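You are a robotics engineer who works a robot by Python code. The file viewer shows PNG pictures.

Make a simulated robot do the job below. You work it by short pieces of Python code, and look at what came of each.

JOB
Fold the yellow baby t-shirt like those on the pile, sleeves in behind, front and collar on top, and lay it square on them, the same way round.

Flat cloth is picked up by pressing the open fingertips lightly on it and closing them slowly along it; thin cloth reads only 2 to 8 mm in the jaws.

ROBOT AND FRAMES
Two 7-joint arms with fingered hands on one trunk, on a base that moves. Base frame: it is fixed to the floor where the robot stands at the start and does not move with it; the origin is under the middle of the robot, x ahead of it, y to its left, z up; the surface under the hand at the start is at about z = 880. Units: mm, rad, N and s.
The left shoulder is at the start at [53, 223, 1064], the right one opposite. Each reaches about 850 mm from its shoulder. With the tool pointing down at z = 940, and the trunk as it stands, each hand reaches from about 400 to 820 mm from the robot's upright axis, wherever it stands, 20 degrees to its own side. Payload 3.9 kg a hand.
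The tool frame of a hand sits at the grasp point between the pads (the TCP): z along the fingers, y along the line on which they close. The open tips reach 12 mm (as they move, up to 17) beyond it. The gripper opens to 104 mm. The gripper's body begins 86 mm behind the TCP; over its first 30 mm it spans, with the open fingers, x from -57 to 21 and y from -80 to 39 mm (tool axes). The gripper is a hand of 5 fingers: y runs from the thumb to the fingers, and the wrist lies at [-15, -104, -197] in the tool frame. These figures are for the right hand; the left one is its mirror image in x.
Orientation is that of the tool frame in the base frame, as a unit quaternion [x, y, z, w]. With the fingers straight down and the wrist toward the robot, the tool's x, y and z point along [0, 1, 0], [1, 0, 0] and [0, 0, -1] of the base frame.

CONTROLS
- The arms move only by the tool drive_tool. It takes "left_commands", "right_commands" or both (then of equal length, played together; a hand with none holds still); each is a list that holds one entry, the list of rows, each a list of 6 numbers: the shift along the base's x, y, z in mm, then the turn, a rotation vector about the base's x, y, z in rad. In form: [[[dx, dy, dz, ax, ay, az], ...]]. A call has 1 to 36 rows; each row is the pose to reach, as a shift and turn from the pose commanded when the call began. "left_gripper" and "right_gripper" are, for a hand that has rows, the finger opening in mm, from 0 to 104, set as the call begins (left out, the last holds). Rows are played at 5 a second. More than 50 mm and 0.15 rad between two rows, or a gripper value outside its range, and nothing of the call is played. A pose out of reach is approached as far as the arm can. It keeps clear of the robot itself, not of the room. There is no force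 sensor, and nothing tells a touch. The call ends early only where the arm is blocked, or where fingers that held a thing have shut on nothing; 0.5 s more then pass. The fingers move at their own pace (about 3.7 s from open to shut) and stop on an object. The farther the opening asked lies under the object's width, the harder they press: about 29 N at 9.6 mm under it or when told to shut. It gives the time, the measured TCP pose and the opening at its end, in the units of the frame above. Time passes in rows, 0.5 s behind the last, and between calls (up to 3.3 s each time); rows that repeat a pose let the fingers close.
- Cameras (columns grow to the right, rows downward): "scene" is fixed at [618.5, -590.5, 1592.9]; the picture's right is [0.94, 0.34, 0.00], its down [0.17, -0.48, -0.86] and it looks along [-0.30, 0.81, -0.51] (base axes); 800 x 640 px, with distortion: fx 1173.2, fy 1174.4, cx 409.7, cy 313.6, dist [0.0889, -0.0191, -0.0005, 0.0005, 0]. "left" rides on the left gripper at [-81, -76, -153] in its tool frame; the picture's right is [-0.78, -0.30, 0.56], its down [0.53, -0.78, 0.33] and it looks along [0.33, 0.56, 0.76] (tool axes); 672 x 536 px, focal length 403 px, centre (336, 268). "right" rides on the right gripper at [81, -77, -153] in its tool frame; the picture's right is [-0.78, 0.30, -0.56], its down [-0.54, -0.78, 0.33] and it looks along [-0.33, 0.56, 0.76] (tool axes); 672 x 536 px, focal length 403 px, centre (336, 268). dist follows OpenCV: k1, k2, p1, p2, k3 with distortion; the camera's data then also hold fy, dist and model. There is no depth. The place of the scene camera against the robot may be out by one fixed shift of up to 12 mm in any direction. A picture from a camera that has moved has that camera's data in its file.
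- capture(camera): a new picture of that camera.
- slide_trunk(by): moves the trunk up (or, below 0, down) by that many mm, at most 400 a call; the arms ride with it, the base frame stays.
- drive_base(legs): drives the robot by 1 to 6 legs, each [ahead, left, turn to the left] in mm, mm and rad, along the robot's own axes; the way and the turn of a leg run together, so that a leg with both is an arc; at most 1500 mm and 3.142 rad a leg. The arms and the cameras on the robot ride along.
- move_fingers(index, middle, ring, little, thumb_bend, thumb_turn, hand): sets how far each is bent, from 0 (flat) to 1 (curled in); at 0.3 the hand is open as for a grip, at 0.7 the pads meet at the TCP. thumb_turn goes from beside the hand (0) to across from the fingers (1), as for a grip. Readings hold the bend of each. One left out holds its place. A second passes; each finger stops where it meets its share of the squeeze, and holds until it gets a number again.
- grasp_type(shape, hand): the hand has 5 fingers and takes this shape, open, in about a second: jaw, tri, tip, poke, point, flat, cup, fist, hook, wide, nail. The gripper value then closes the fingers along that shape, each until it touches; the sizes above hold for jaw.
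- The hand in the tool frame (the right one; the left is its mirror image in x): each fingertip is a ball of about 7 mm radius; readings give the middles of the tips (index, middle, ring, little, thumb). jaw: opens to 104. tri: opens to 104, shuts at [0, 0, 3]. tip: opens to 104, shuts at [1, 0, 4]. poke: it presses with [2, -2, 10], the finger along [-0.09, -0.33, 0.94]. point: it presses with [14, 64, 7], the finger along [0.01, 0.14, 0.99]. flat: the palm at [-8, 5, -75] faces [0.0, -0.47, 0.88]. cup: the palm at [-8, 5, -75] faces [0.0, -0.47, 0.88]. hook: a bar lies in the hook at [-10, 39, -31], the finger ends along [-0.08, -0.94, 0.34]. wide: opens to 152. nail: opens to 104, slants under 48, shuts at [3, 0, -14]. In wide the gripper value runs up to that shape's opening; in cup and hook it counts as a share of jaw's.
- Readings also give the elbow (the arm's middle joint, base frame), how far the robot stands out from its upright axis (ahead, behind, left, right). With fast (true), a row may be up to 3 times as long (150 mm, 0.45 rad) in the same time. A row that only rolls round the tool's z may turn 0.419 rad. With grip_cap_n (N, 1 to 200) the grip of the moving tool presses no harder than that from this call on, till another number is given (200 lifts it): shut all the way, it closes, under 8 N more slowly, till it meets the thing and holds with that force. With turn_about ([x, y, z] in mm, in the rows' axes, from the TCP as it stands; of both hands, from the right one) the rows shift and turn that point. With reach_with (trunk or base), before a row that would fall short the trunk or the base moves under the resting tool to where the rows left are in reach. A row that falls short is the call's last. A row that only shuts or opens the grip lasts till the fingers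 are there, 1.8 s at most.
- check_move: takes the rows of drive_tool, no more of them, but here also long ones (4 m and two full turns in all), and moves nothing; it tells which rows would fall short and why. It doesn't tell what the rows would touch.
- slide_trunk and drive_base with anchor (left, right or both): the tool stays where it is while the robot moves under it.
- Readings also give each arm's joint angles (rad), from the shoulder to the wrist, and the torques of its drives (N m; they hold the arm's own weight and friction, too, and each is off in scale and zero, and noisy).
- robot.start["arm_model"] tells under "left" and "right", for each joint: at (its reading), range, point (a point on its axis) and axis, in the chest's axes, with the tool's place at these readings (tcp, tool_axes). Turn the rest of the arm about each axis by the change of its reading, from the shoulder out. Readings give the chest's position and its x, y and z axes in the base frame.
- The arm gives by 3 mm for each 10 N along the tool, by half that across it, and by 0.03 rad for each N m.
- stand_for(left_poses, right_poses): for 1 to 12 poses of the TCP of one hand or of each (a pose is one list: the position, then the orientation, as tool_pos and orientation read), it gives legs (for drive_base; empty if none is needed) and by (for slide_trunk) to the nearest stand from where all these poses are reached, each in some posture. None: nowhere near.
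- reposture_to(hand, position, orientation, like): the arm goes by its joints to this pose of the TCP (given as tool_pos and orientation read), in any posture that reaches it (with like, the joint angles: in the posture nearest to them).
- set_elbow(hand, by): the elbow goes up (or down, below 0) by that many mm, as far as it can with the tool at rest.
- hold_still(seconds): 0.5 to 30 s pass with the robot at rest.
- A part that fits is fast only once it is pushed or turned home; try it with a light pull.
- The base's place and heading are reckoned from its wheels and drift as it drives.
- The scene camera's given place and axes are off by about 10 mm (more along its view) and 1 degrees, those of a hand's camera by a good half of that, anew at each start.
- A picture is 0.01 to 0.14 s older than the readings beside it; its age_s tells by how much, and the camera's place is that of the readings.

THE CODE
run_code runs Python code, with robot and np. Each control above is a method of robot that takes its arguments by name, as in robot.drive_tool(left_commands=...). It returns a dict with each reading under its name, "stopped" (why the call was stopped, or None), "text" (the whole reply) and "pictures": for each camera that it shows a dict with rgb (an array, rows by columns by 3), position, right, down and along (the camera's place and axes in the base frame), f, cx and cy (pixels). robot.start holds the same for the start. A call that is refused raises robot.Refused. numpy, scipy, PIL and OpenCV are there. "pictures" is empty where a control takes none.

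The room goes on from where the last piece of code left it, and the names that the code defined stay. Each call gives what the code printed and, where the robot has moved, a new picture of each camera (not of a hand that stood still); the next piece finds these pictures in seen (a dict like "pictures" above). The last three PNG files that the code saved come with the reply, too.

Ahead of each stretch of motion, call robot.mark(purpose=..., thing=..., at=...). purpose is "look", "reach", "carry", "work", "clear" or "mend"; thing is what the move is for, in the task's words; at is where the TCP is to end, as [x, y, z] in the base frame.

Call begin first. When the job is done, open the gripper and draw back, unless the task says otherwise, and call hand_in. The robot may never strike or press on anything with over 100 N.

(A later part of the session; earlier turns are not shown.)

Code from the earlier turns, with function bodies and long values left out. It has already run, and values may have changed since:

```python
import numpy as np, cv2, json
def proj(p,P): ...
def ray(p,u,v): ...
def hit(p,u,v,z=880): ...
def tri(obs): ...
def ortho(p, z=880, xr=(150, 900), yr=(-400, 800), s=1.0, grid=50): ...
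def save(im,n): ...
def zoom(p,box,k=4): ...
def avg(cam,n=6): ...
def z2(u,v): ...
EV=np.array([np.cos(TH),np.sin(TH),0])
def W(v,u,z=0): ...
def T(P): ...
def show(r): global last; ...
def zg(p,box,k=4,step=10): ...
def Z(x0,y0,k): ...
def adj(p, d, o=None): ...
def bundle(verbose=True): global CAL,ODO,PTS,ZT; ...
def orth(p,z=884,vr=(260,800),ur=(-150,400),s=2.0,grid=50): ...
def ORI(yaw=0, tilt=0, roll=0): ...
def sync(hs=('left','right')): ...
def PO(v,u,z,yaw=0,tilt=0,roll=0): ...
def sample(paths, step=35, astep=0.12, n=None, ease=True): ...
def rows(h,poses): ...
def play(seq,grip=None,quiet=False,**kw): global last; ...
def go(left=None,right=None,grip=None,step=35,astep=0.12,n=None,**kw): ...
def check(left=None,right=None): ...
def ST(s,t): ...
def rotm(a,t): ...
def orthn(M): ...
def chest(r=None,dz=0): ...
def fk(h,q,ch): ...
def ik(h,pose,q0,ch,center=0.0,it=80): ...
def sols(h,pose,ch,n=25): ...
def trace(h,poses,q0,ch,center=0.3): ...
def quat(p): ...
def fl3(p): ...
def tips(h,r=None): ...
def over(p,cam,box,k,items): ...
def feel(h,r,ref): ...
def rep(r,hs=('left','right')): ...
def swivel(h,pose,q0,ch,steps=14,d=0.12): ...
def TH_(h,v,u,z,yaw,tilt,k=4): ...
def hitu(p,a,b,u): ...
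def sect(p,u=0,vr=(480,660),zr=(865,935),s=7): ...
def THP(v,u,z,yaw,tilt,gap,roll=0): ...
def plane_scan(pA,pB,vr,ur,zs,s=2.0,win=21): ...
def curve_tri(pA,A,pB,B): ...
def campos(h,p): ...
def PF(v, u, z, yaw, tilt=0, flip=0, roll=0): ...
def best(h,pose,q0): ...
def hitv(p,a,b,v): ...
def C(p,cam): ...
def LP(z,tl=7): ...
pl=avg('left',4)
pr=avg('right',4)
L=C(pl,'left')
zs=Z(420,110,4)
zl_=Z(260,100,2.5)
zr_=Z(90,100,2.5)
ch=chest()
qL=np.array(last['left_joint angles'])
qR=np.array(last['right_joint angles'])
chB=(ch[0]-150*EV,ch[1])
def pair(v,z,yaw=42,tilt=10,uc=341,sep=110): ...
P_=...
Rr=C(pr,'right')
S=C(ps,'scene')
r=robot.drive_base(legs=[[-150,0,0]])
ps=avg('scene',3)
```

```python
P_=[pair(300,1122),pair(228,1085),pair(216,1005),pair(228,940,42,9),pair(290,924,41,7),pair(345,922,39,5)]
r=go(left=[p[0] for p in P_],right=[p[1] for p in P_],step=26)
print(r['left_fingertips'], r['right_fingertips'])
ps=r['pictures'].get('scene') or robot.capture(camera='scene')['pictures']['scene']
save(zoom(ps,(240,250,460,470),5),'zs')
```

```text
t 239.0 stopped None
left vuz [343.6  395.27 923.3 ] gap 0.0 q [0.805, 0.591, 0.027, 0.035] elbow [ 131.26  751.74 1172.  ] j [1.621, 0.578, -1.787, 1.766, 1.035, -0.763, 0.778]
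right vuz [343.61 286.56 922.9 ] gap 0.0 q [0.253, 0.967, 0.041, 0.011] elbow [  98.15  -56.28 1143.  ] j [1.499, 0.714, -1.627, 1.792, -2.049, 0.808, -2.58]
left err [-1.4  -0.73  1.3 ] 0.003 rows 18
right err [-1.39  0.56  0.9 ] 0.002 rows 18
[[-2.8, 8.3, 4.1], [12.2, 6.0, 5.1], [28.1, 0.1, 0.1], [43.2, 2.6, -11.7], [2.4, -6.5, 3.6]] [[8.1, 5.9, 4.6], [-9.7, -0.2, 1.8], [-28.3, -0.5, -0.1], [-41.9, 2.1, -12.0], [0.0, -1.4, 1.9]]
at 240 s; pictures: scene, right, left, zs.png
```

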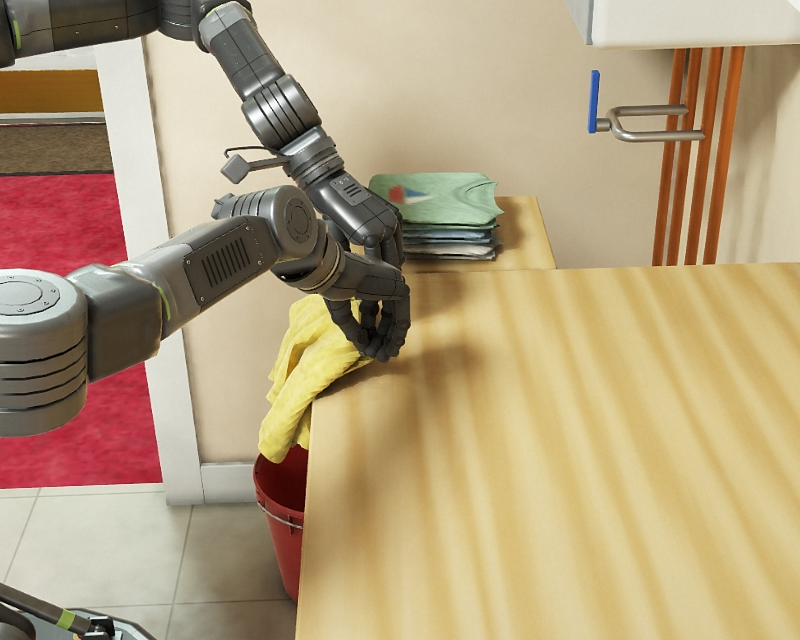

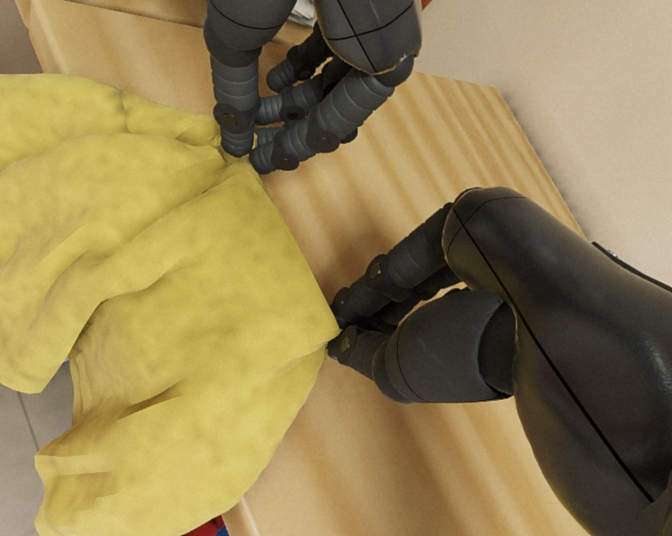

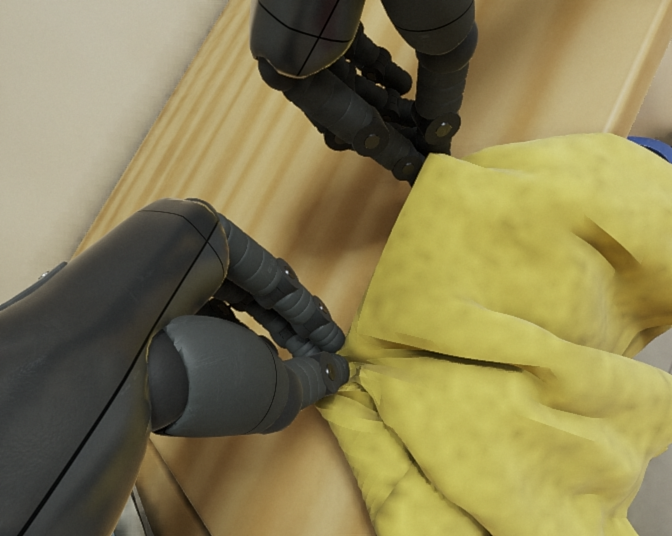

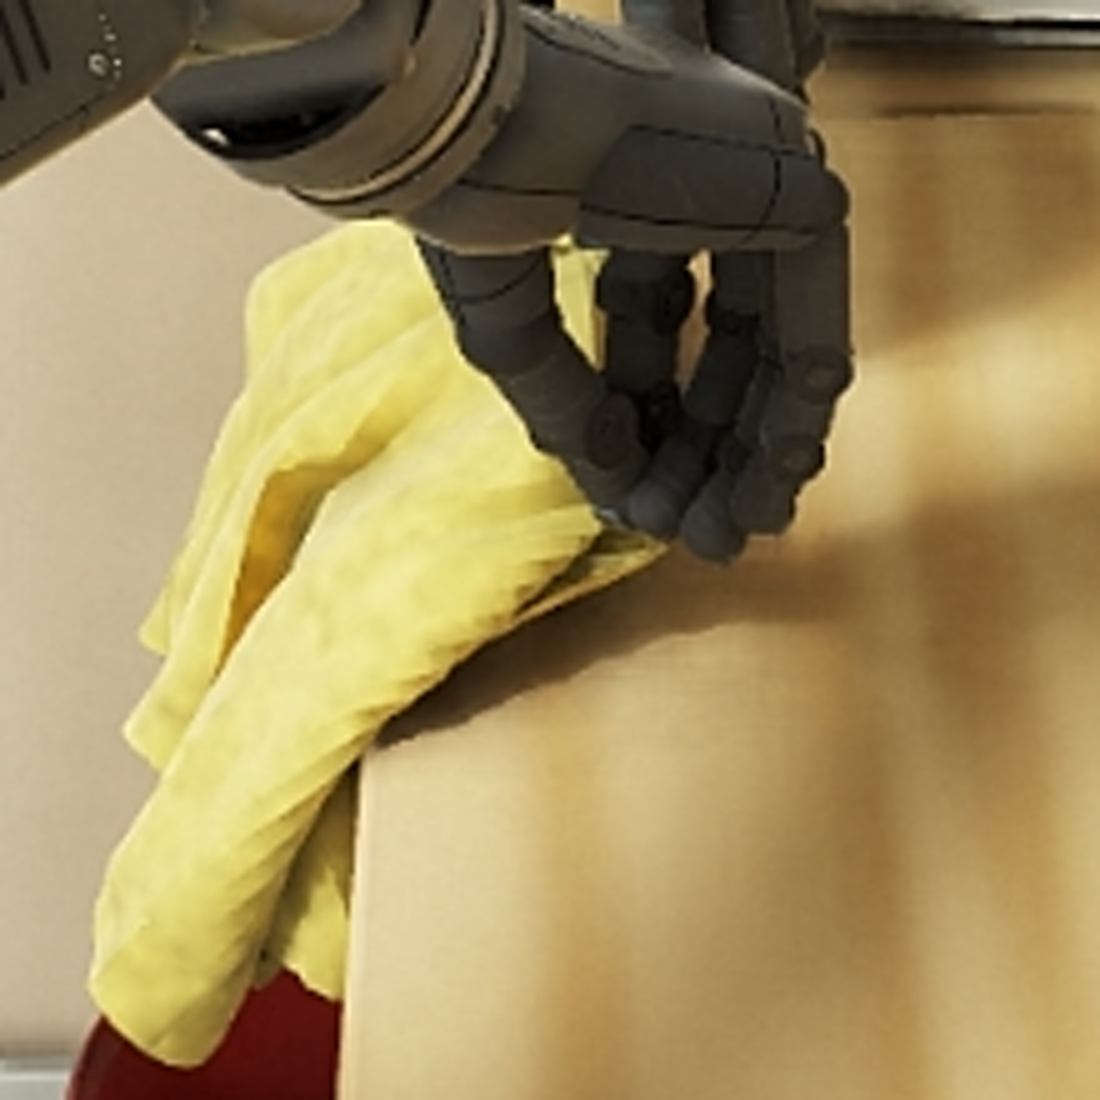

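```python
P_=[pair(420,919,37,4),pair(495,914,34,4)]
check(left=[p[0] for p in P_],right=[p[1] for p in P_])
r=go(left=[p[0] for p in P_],right=[p[1] for p in P_],step=18)
print(r['left_fingertips'], r['right_fingertips'])
ps=avg('scene',4)
save(zoom(ps,(290,230,550,420),4.5),'zs')
```

```text
right hand would fall short: row 2 (row 2: joint 7 at its end (1 is at the shoulder); short by 11.0 mm and 0.0 rad; another posture of the arm reaches the last pose; with reach_with the robot looks for a place from which the rows are in reach)
left fingertips at the last pose, as now bent (base frame): [[320.0, 547.0, 911.0], [322.0, 561.0, 910.0], [319.0, 578.0, 914.0], [323.0, 592.0, 927.0], [308.0, 554.0, 911.0]]
right fingertips at the last pose, as now bent (base frame): [[350.0, 458.0, 910.0], [362.0, 443.0, 913.0], [376.0, 433.0, 915.0], [389.0, 426.0, 927.0], [353.0, 448.0, 913.0]]
t 242.3 stopped None
left vuz [493.64 394.75 915.  ] gap 0.0 q [0.78, 0.625, 0.023, 0.027] elbow [ 164.85  657.65 1151.  ] j [1.548, 0.271, -1.709, 0.99, 1.471, -0.7, 0.199]
right vuz [484.6  286.31 915.3 ] gap 0.0 q [0.293, 0.955, 0.035, 0.012] elbow [ 149.98   36.1  1162.  ] j [1.585, 0.393, -1.773, 1.093, -1.593, 0.656, -2.997]
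left err [-1.36 -1.25  1.  ] 0.006 rows 10
right err [-10.4    0.31   1.3 ] 0.006 rows 10
[[-2.8, 8.3, 4.1], [12.2, 6.0, 5.1], [28.1, 0.1, 0.1], [43.2, 2.6, -11.7], [2.4, -6.5, 3.6]] [[8.1, 5.9, 4.6], [-9.7, -0.2, 1.8], [-28.3, -0.5, -0.1], [-41.9, 2.1, -12.0], [0.0, -1.4, 1.9]]
at 242 s; pictures: scene, right, left, zs.png
```

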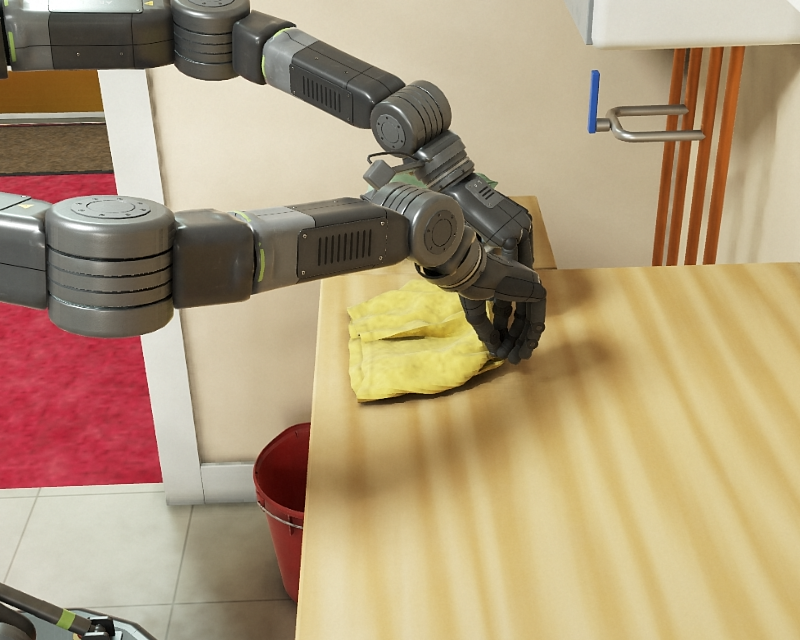

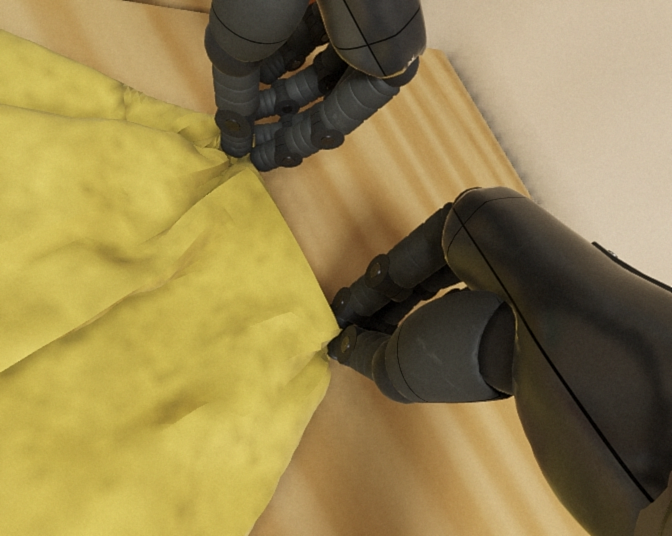

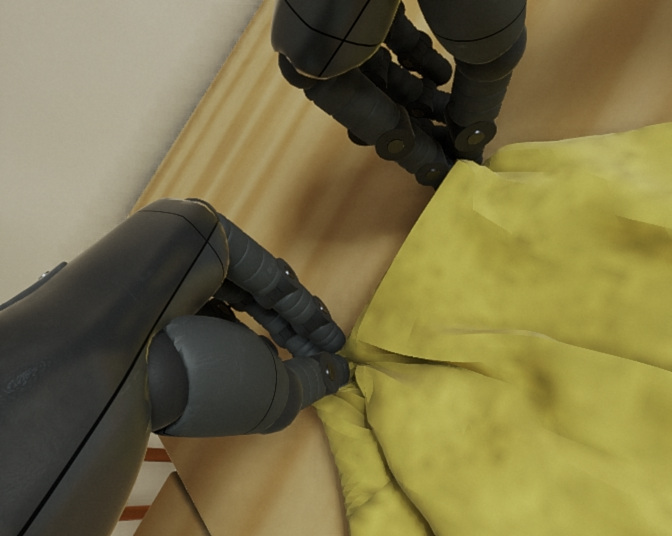

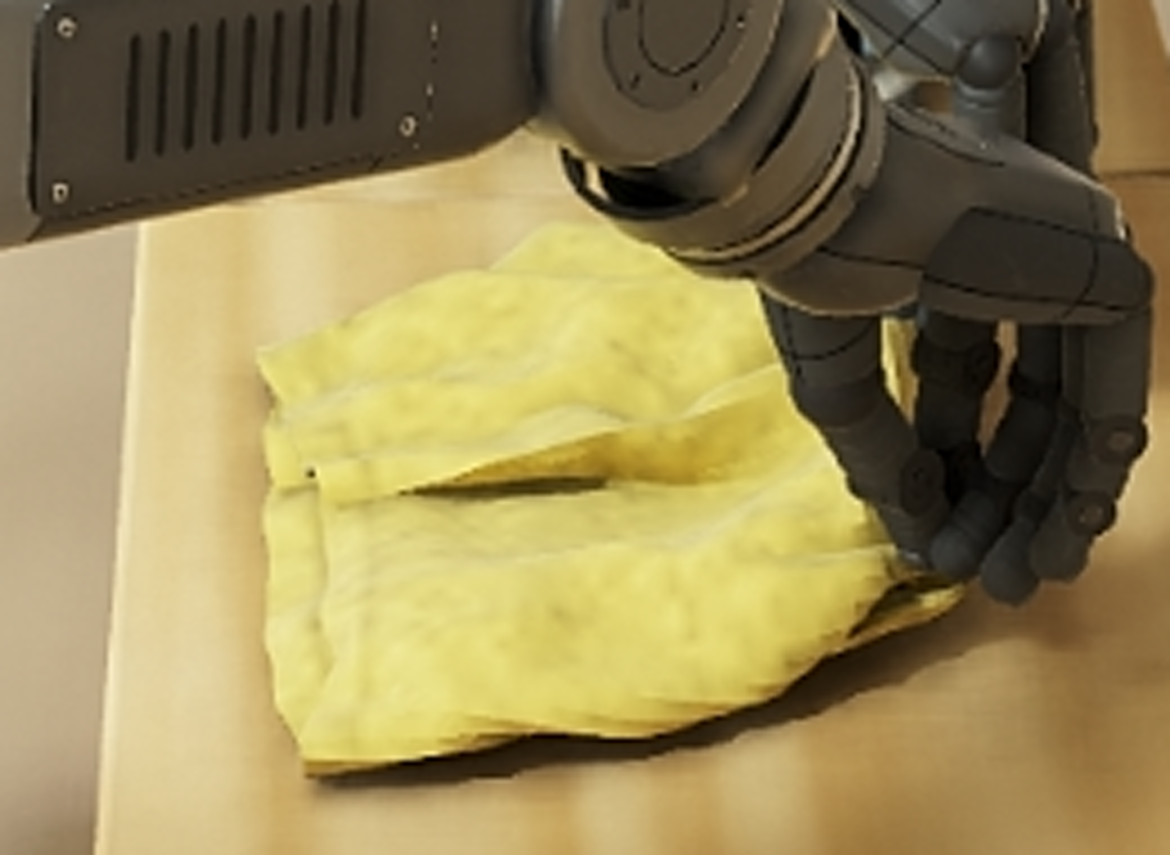

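```python
sync(('right',))
robot.mark(purpose='clear',thing="the folded yellow t-shirt",at=fl3(W(350,440,1010)))
Ls=[PO(495,396,914,-34,4),PO(495,397,915,-34,4),PO(496,399,919,-34,4),PO(497,402,932,-33,5),PO(490,408,958,-30,6),PO(468,416,985,-26,7),PO(435,426,1005,-21,8),PO(398,436,1015,-16,9),PO(368,444,1018,-12,10),PO(352,448,1018,-10,10)]
Rs=[PO(484,286,915,34,4),PO(484,285,916,34,4),PO(484,283,920,33,4),PO(484,280,932,32,5),PO(480,274,958,29,6),PO(460,264,985,25,7),PO(430,252,1005,21,8),PO(396,240,1015,16,9),PO(367,230,1018,12,10),PO(352,226,1018,10,10)]
r=play({'left':Ls,'right':Rs},grip={'left':30,'right':30})
pl=avg('left',5); pr=avg('right',5); ps=avg('scene',6)
save(orth(C(pl,'left'),895,(270,540),(200,500),4),'ol'); save(orth(C(pr,'right'),895,(270,540),(200,500),4),'or'); save(zoom(ps,(310,250,550,420),5),'zs')
```

```text
t 244.8 stopped None
left vuz [ 351.23  448.52 1017.7 ] gap 28.9 q [0.63, 0.771, 0.068, 0.055] elbow [ 113.58  769.54 1235.  ] j [1.843, 0.639, -1.803, 1.948, 0.904, -1.129, 1.358]
right vuz [ 352.55  224.13 1017.4 ] gap 30.2 q [0.486, 0.87, 0.077, 0.041] elbow [  73.49  -77.68 1234.  ] j [1.876, 0.798, -1.85, 1.977, -2.208, 1.026, -1.897]
left err [-0.77  0.52 -0.3 ] 0.004 rows 10
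right err [ 0.55 -1.87 -0.6 ] 0.004 rows 10
at 245 s; pictures: scene, right, left, ol.png, or.png, zs.png
```

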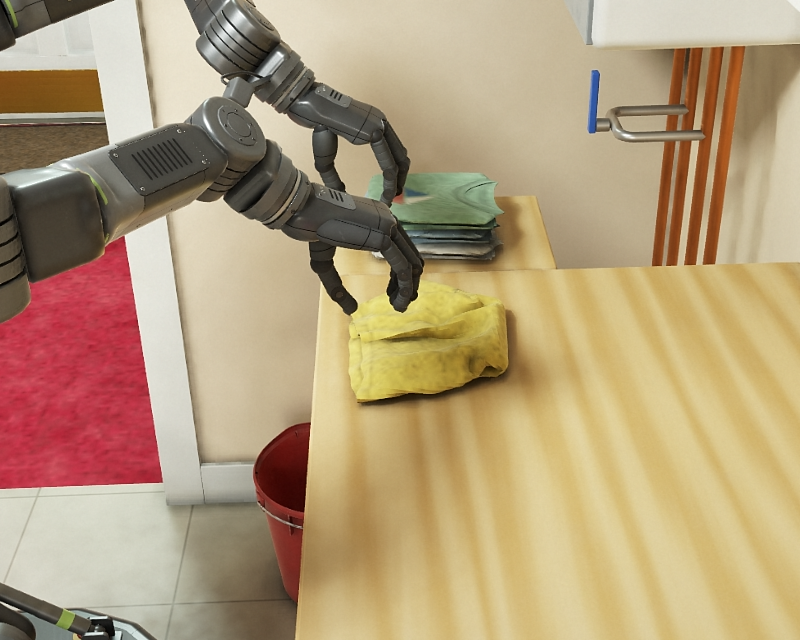

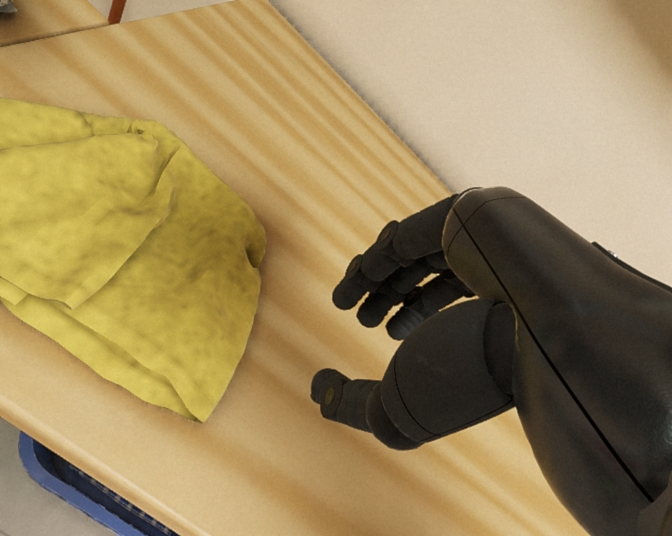

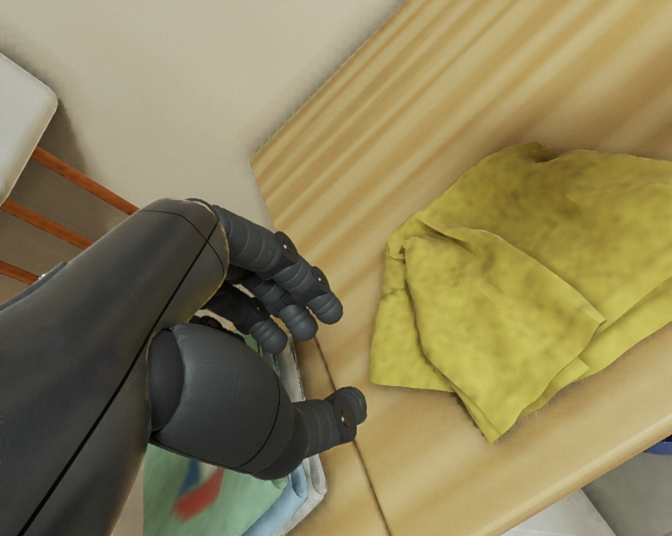

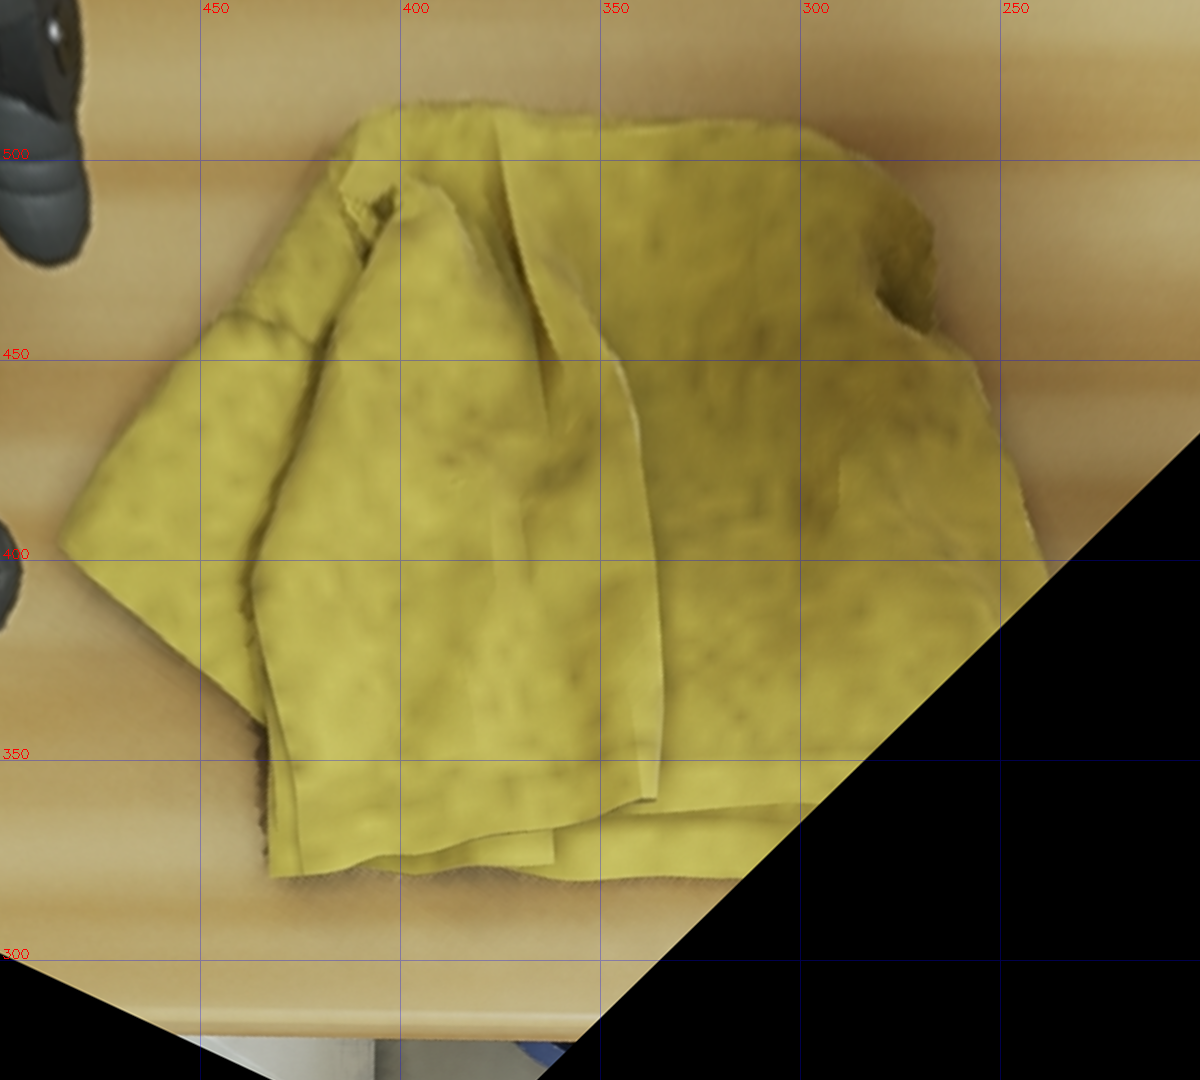

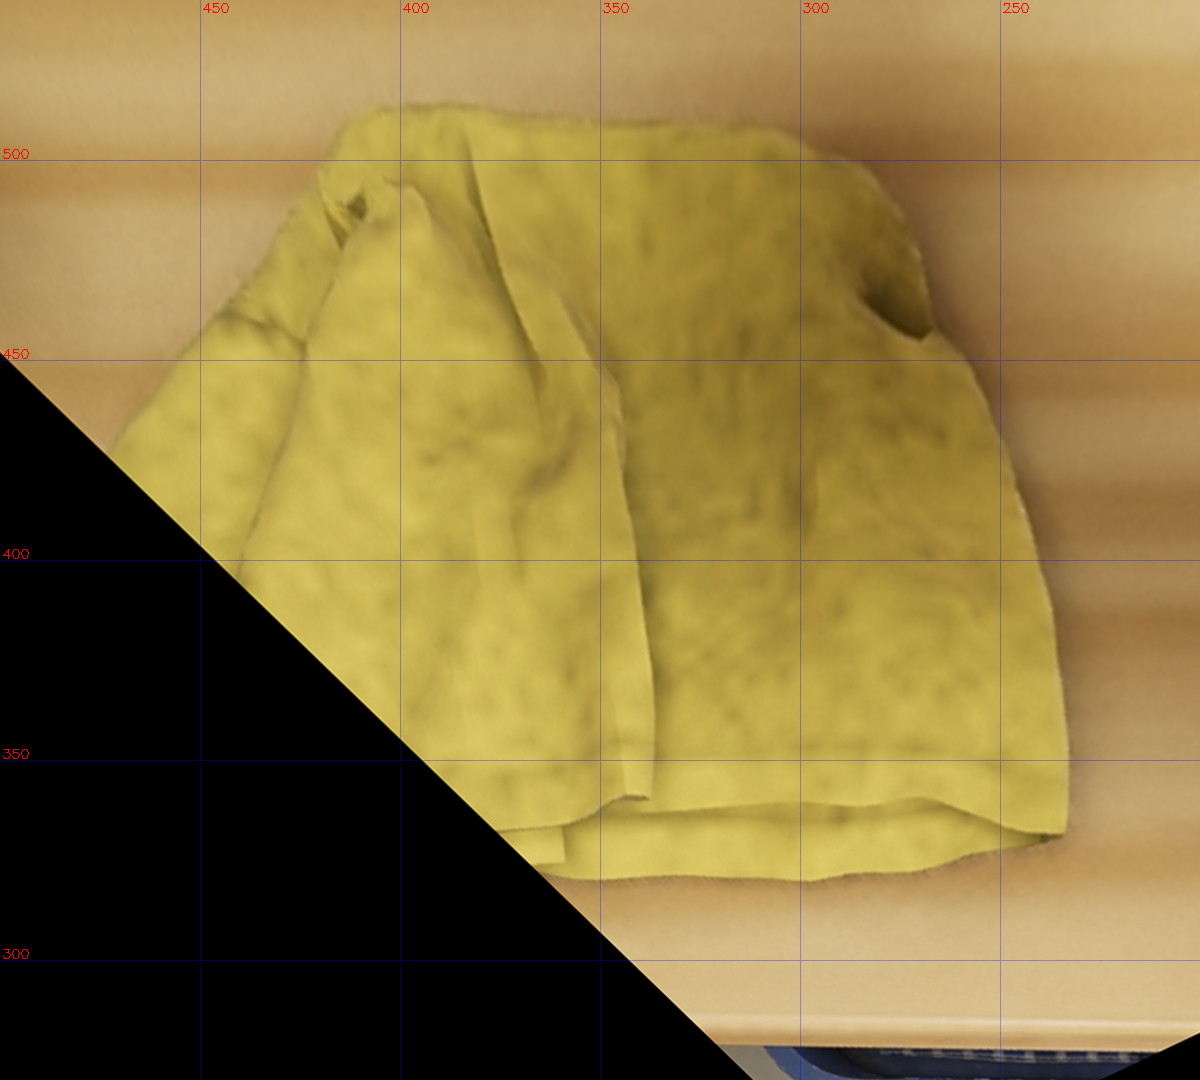

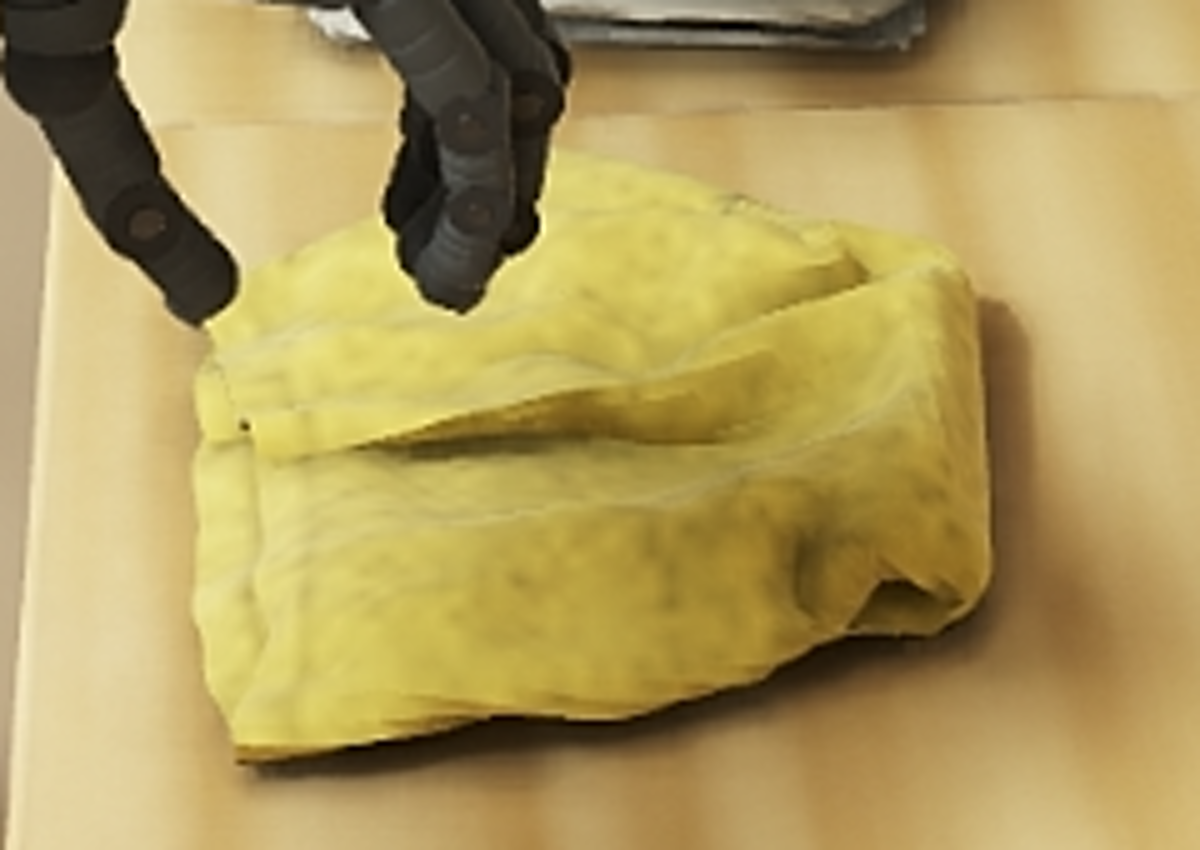

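```python
L=C(pl,'left');Rr=C(pr,'right')
vr=(300,520);ur=(220,490)
H,Q=plane_scan(L,Rr,vr,ur,np.arange(878,940,1.0),win=21)
print('u   ',list(range(440,225,-12)))
for v in range(510,305,-12):
    print(v,' '.join(('%d'%H[int((vr[1]-v)*2),int((ur[1]-u)*2)] if Q[int((vr[1]-v)*2),int((ur[1]-u)*2)]>0.65 else ' . ') for u in range(440,225,-12)))
ch=chest(); qL=np.array(last['left_joint angles']); qR=np.array(last['right_joint angles'])
tgt=PO(352,236,1000,22,4)
qB=ik('right',tgt,qR+[0,0,0,0,np.pi,-2*qR[5],np.pi],ch,center=0.1)[0]; print(qB)
for t in np.linspace(0,1,9):
    q=qR+(qB-qR)*t; P_,R_,J,pt=fk('right',q,ch); print(round(t,2),T(P_).round(),'cam',T(P_+R_@[81,-77,-153]).round(),'knuckle',T(P_+R_@[-20,30,-90]).round())
P_,R_,J,pt=fk('left',qL,ch); print('left cam',T(P_+R_@[-81,-77,-153]).round(),'wrist',T(pt[5]).round())
```

```text
u    [440, 428, 416, 404, 392, 380, 368, 356, 344, 332, 320, 308, 296, 284, 272, 260, 248, 236]
510 939 939 939 939 939 939 939 929 929 929 922 929 929 930 891 919 888 919
498 895 915 902 938 906 939 921 923 924 938 931 938 938 904 902 901 899 928
486 908 925 927 930 909 913 913 909 907 908  .  914 916 914 913 911 911 938
474 919 937 907 912 913 911 912 903 901 902 912 917 912 926 925 923 903 905
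462 930 901 932  .  914 911 911  .   .  899 901 912 914 907 936 893 935 917
450 899 903 907 912 916 902 909 909  .  895 902 907 911 907 908 899 896 887
438 899 904 907 912 906 907 902 909 911  .  898 905 912 910 908 898 894 889
426 900 904 907 913 906 903 900 904  .   .  895 900 912 911 906 901 895 904
414 899 902 908 911 907 906 902 906 909 909 895 899 909 910 905 901 896 894
402  .  903 908 906 906 905 903 906 908 905 896 899 908 909 906 903 897  . 
390  .   .  906 901 901 905 902 903 907 906 897 900 906 910 908  .   .   . 
378  .   .   .  900 901 903 899 899 905 904 897 901 907 909  .   .   .   . 
366  .   .   .   .   .  903 897 899 903 902 899 903 904  .   .   .   .   . 
354  .   .   .   .   .  901 896 900 904 900 900 901  .   .   .   .   .   . 
342  .   .   .   .   .   .  897 899 905 900 897 906  .   .   .   .   .   . 
330  .   .   .   .   .   .   .  888 888 888 905  .   .   .   .   .   .   . 
318  .   .   .   .   .   .   .   .  897 903  .   .   .   .   .   .   .   . 
306  .   .   .   .   .   .   .   .   .   .   .   .   .   .   .   .   .   . 
[ 1.72  0.79 -1.67  1.87  1.13 -1.    0.84]
0.0 [ 353.  223. 1014.] cam [ 238.  284. 1152.] knuckle [ 370.  205. 1108.]
0.12 [ 301.  310. 1023.] cam [ 257.  286. 1206.] knuckle [ 341.  240. 1077.]
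0.25 [ 281.  371. 1082.] cam [ 299.  255. 1231.] knuckle [ 308.  279. 1073.]
0.38 [ 304.  391. 1153.] cam [ 335.  212. 1208.] knuckle [ 286.  315. 1095.]
0.5 [ 357.  369. 1195.] cam [ 337.  185. 1152.] knuckle [ 287.  336. 1136.]
0.62 [ 411.  323. 1185.] cam [ 303.  190. 1103.] knuckle [ 315.  334. 1173.]
0.75 [ 435.  276. 1131.] cam [ 258.  221. 1090.] knuckle [ 358.  307. 1182.]
0.88 [ 414.  245. 1059.] cam [ 233.  257. 1114.] knuckle [ 388.  265. 1151.]
1.0 [ 352.  236. 1000.] cam [ 241.  278. 1147.] knuckle [ 381.  226. 1092.]
left cam [ 236.  385. 1152.] wrist [ 219.  486. 1191.]
at 245 s; pictures: none, as the robot has not moved
```

```python
robot.mark(purpose='mend',thing="the yellow t-shirt's hem corners: reopen the half fold",at=fl3(W(360,251,892)))
r=go(left=[PO(351,422,950,-21,6),PO(351.5,415.5,915,-22,6)],right=[PO(359,244,950,21,4),PO(361,251,915,22,3)],step=35)
REF=last
r=play({'left':[PO(351.5,415.5,z,-22,6) for z in(903,895,892)],'right':[PO(361,251,z,22,3) for z in(902,894,890.5)]})
rep(r); print([T(x) for x in tips('left')],[T(x) for x in tips('right')])
```

```text
t 246.3 stopped None
left vuz [350.73 415.35 915.  ] gap 28.9 q [0.707, 0.706, 0.037, 0.035] elbow [ 134.42  746.18 1184.  ] j [1.665, 0.555, -1.881, 1.82, 0.81, -0.909, 1.243]
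right vuz [360.88 249.66 915.  ] gap 30.2 q [0.393, 0.919, 0.02, 0.008] elbow [ 102.59  -50.51 1194.  ] j [1.707, 0.689, -1.92, 1.782, -2.15, 0.799, -2.138]
left err [-0.77 -0.15 -0.  ] 0.006 rows 5
right err [-0.12 -1.34 -0.  ] 0.009 rows 5
t 247.4 stopped None
left vuz [351.14 415.3  896.2 ] gap 30.0 q [0.709, 0.703, 0.039, 0.036] elbow [ 134.98  744.88 1171.  ] j [1.616, 0.552, -1.885, 1.798, 0.754, -0.885, 1.253]
right vuz [361.94 249.88 895.1 ] gap 30.8 q [0.394, 0.919, 0.025, 0.01] elbow [ 104.63  -48.1  1180.  ] j [1.656, 0.682, -1.923, 1.761, -2.218, 0.771, -2.107]
left err [-0.36 -0.2   4.2 ] 0.006 rows 3
right err [ 0.94 -1.12  4.6 ] 0.003 rows 3
left z 896.2 cmd 892.0 F [-0.36 -0.07  7.13] dt [-3.61  0.31 -3.14  0.33  0.46 -0.35 -0.16] gap 30.0 tips [[-6.1, 22.0, 4.5], [10.6, 21.8, 3.1], [-0.6, -23.5, 2.9]]
right z 895.1 cmd 890.5 F [ 0.91 -0.61  8.29] dt [-4.46 -0.95 -3.31  0.3   0.69  0.48 -0.07] gap 30.8 tips [[6.2, 21.5, 4.4], [-10.7, 21.6, 4.3], [0.0, -22.8, 2.3]]
[array([369.54, 401.22, 894.03]), array([375.52, 416.81, 895.48]), array([382.07, 433.67, 898.35]), array([389.43, 445.94, 910.91]), array([329.57, 423.47, 890.82])] [array([379.77, 263.73, 891.87]), array([386.16, 248.08, 891.95]), array([393.56, 232.73, 896.7 ]), array([399.92, 217.92, 908.22]), array([340.93, 241.44, 891.58])]
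at 247 s; pictures: scene, right, left
```

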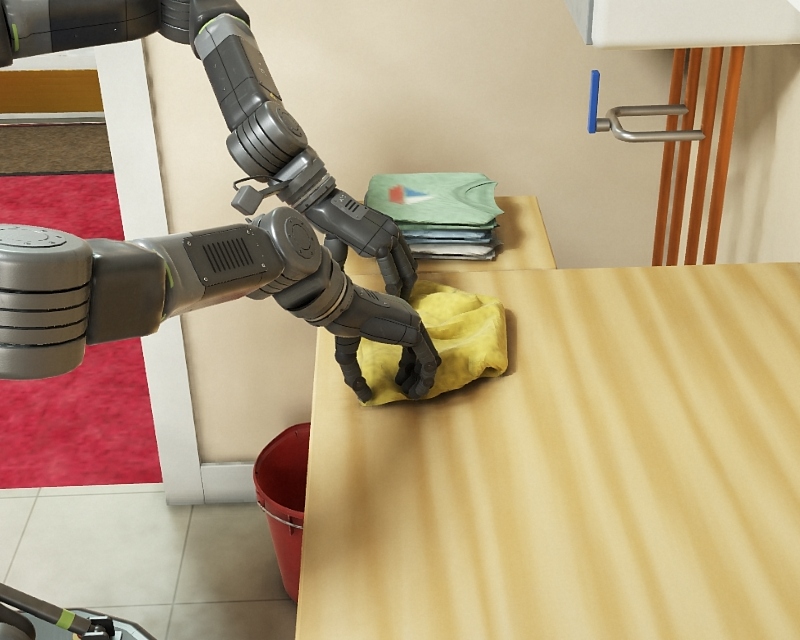

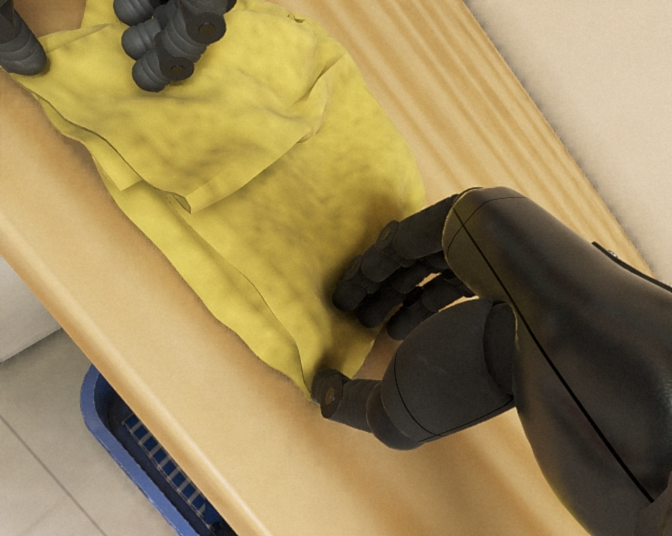

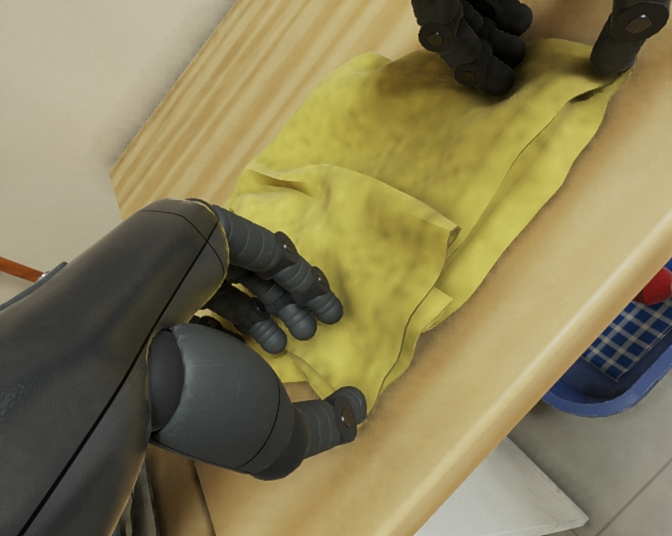

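```python
f=[0.1,0.35,0.65,0.9,1,1,1]
c,s=np.cos(np.radians(22)),np.sin(np.radians(22))
r=play({'left':[PO(351.5+5*c*t,415.5-5*s*t,892.4,-22,6) for t in f],'right':[PO(361+5*c*t,251+5*s*t,891.2,22,3) for t in f]},grip={'left':0,'right':0},grip_cap_n=15,quiet=True)
print(r['left_fingertips'], r['right_fingertips'])
r=play({'left':[PO(v,u,z,-22,5) for v,u,z in[(357,414,900),(361,416,915),(368,420,933),(378,425,952)]],'right':[PO(v,u,z,22,3) for v,u,z in[(366,252,900),(369,250,915),(374,247,933),(382,244,952)]]})
print(r['left_fingertips'], r['right_fingertips'])
```

```text
[[-4.5, 3.7, 4.1], [11.6, 7.8, 2.6], [27.7, 0.5, 0.4], [43.1, 2.1, -11.5], [1.3, -4.0, 2.2]] [[5.9, 7.1, 3.3], [-10.6, 5.1, 5.0], [-28.3, 0.1, 1.3], [-43.5, 2.2, -11.8], [0.4, -9.8, 3.9]]
t 251.9 stopped None
left vuz [377.6  424.46 952.7 ] gap 0.0 q [0.709, 0.703, 0.032, 0.032] elbow [ 132.19  745.99 1208.  ] j [1.758, 0.557, -1.873, 1.737, 0.998, -0.871, 1.087]
right vuz [382.49 242.56 951.8 ] gap 0.0 q [0.394, 0.919, 0.02, 0.008] elbow [ 102.77  -47.36 1215.  ] j [1.798, 0.679, -1.922, 1.716, -1.988, 0.798, -2.264]
left err [-0.4  -0.54  0.7 ] 0.005 rows 4
right err [ 0.49 -1.44 -0.2 ] 0.01 rows 4
[[-4.5, 3.7, 4.1], [10.8, 6.4, 3.8], [27.7, 0.5, 0.4], [43.1, 2.1, -11.5], [1.3, -4.0, 2.2]] [[5.9, 7.1, 3.3], [-10.6, 5.1, 5.0], [-28.3, 0.1, 1.3], [-43.5, 2.2, -11.8], [-0.9, -9.5, 4.2]]
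at 252 s; pictures: scene, right, left
```

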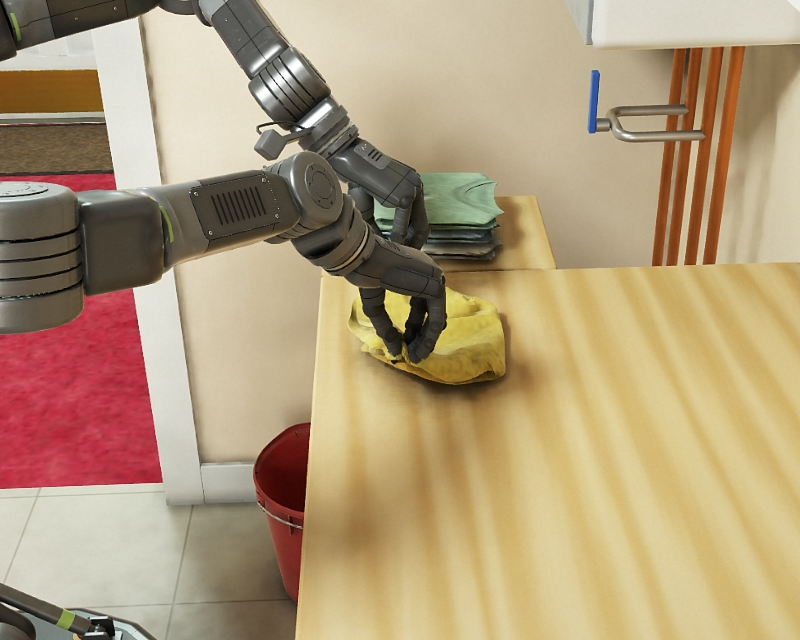

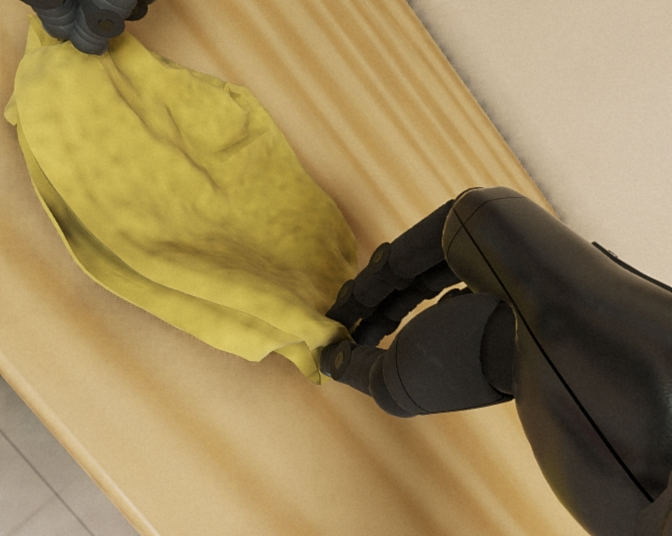

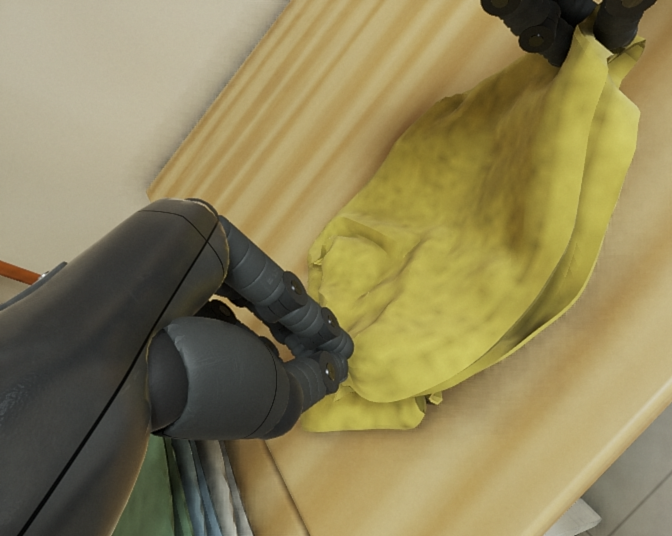

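```python
r=go(left=[PO(405,438,985,-20,3),PO(438,446,1012,-18,0)],right=[PO(407,236,985,20,2),PO(438,231,1012,18,0)],step=25,quiet=True)
r=robot.drive_base(legs=[[150,0,0]]); show(r); sync(); print(r['robot x, y, heading'], T(r['chest position']))
print(r['left_fingertips'], r['right_fingertips'])
ps=avg('scene',2)
save(over(ps,'scene',(340,160,660,400),3.5,[(P,7,(255,0,0)) for h in('left','right') for P in tips(h)]),'ov')
```

```text
t 256.3 stopped None
left vuz [ 587.24  441.45 1012.5 ] gap 0.0 q [0.686, 0.728, 0.001, -0.001] elbow [ 291.95  714.7  1238.  ] j [1.84, 0.463, -1.826, 1.405, 1.365, -0.949, 0.759]
right vuz [ 586.94  225.67 1012.1 ] gap 0.0 q [0.427, 0.904, -0.003, 0.0] elbow [ 266.14  -20.88 1238.  ] j [1.855, 0.571, -1.854, 1.421, -1.709, 0.908, -2.512]
[-159.5, 330.9, 0.365] [ -45.59  367.39 1177.9 ]
[[-4.5, 3.7, 4.1], [10.8, 6.4, 3.8], [27.7, 0.5, 0.4], [43.1, 2.1, -11.5], [1.3, -4.0, 2.2]] [[5.9, 7.1, 3.3], [-10.6, 5.1, 5.0], [-28.3, 0.1, 1.3], [-43.5, 2.2, -11.8], [-0.9, -9.5, 4.2]]
at 256 s; pictures: scene, right, left, ov.png
```

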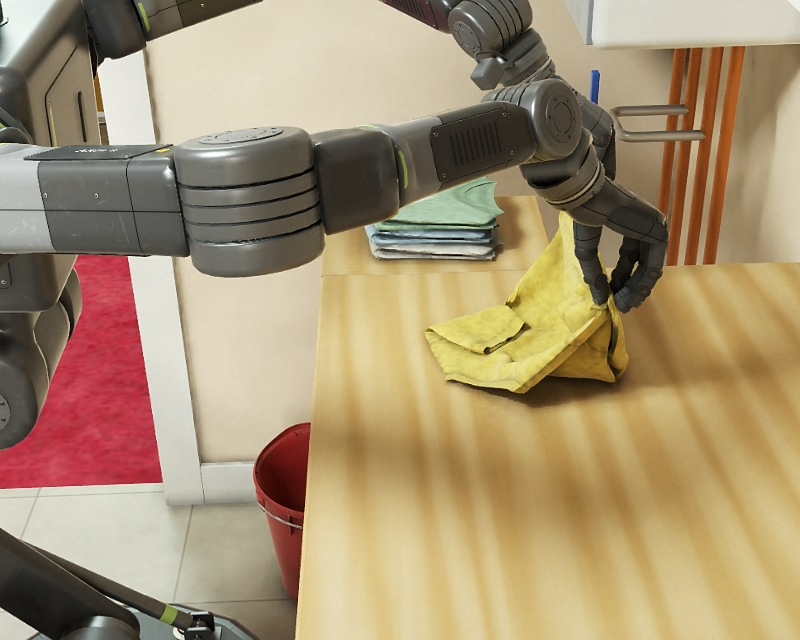

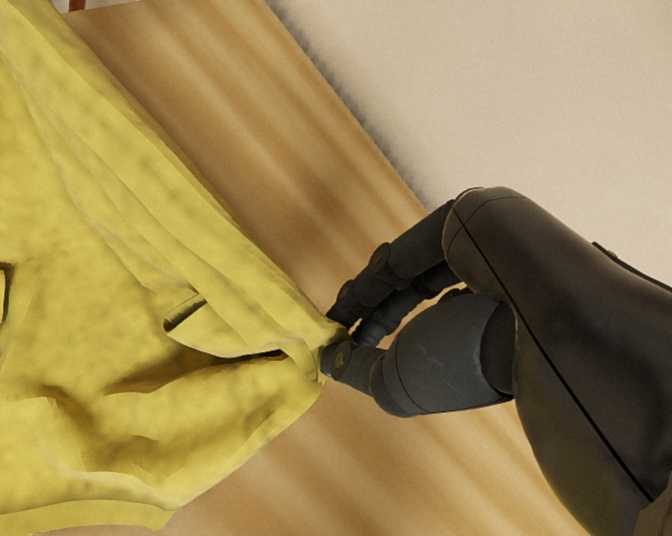

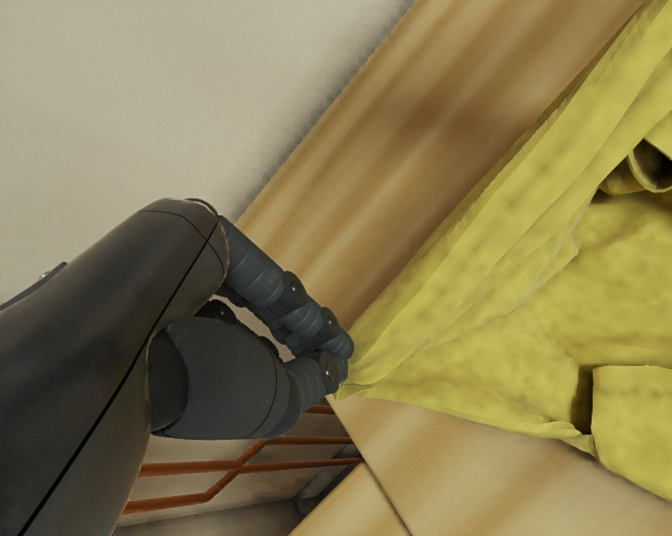

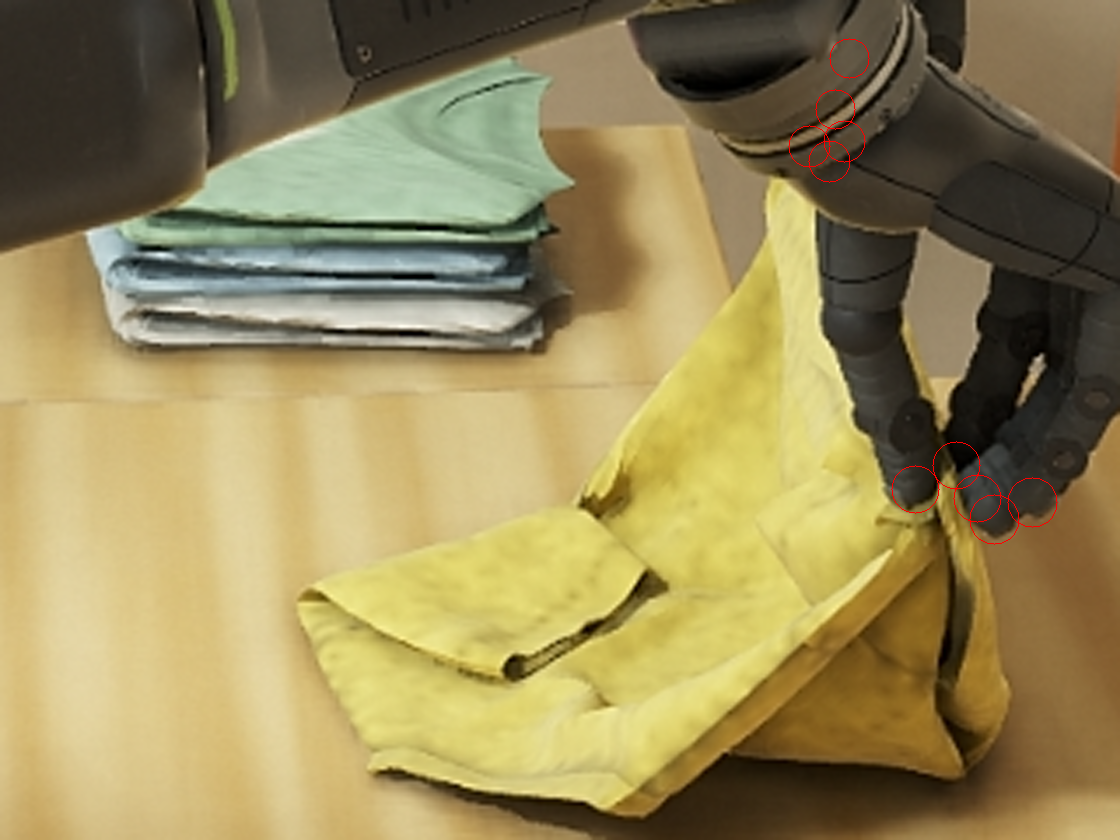

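```python
robot.mark(purpose='mend',thing="the yellow t-shirt: free the sleeve caught with the hem corner",at=fl3(W(435,200,910)))
r=go(left=[PO(575,405,1010,-18,0),PO(560,358,985,-18,0)],right=[PO(500,205,985,18,2),PO(432,200,912,18,4)],step=28,quiet=True)
Ls=[PO(560,358,985,-18,0),PO(560,358,985,-18,0),PO(563,360,988,-18,0),PO(575,368,998,-18,0),PO(598,382,1010,-18,0),PO(625,398,1012,-18,0),PO(650,412,1002,-18,0),PO(668,422,985,-18,0),PO(676,426,972,-18,0)]
Rs=[PO(432,200,912,18,4),PO(432,200,912,18,4),PO(431,199,915,18,4),PO(429,196,926,18,4),PO(425,190,945,17,5),PO(420,182,968,15,6),PO(414,175,988,13,7),PO(410,171,1000,12,8),PO(408,170,1004,12,8)]
r=play({'left':Ls,'right':Rs},grip={'right':32})
print(r['left_fingertips'])
pl=avg('left',2); pr=avg('right',3); ps=avg('scene',4)
save(zoom(ps,(380,220,720,440),3.5),'zs'); save(orth(C(pr,'right'),890,(330,700),(120,500),3),'or')
```

```text
t 261.5 stopped None
left vuz [675.92 425.75 971.5 ] gap 0.0 q [0.683, 0.73, 0.001, -0.002] elbow [ 320.33  629.15 1189.  ] j [1.67, 0.192, -1.756, 0.801, 1.499, -0.878, 0.391]
right vuz [ 407.99  169.78 1004.1 ] gap 32.7 q [0.471, 0.88, 0.061, 0.034] elbow [ 147.51 -140.5  1218.  ] j [1.916, 1.093, -1.881, 2.309, -2.222, 1.07, -1.939]
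left err [-0.08 -0.25 -0.5 ] 0.005 rows 9
right err [-0.01 -0.22  0.1 ] 0.002 rows 9
[[-4.5, 3.7, 4.1], [10.8, 6.4, 3.8], [27.7, 0.5, 0.4], [43.1, 2.1, -11.5], [1.3, -4.0, 2.2]]
at 262 s; pictures: scene, right, left, zs.png, or.png
```

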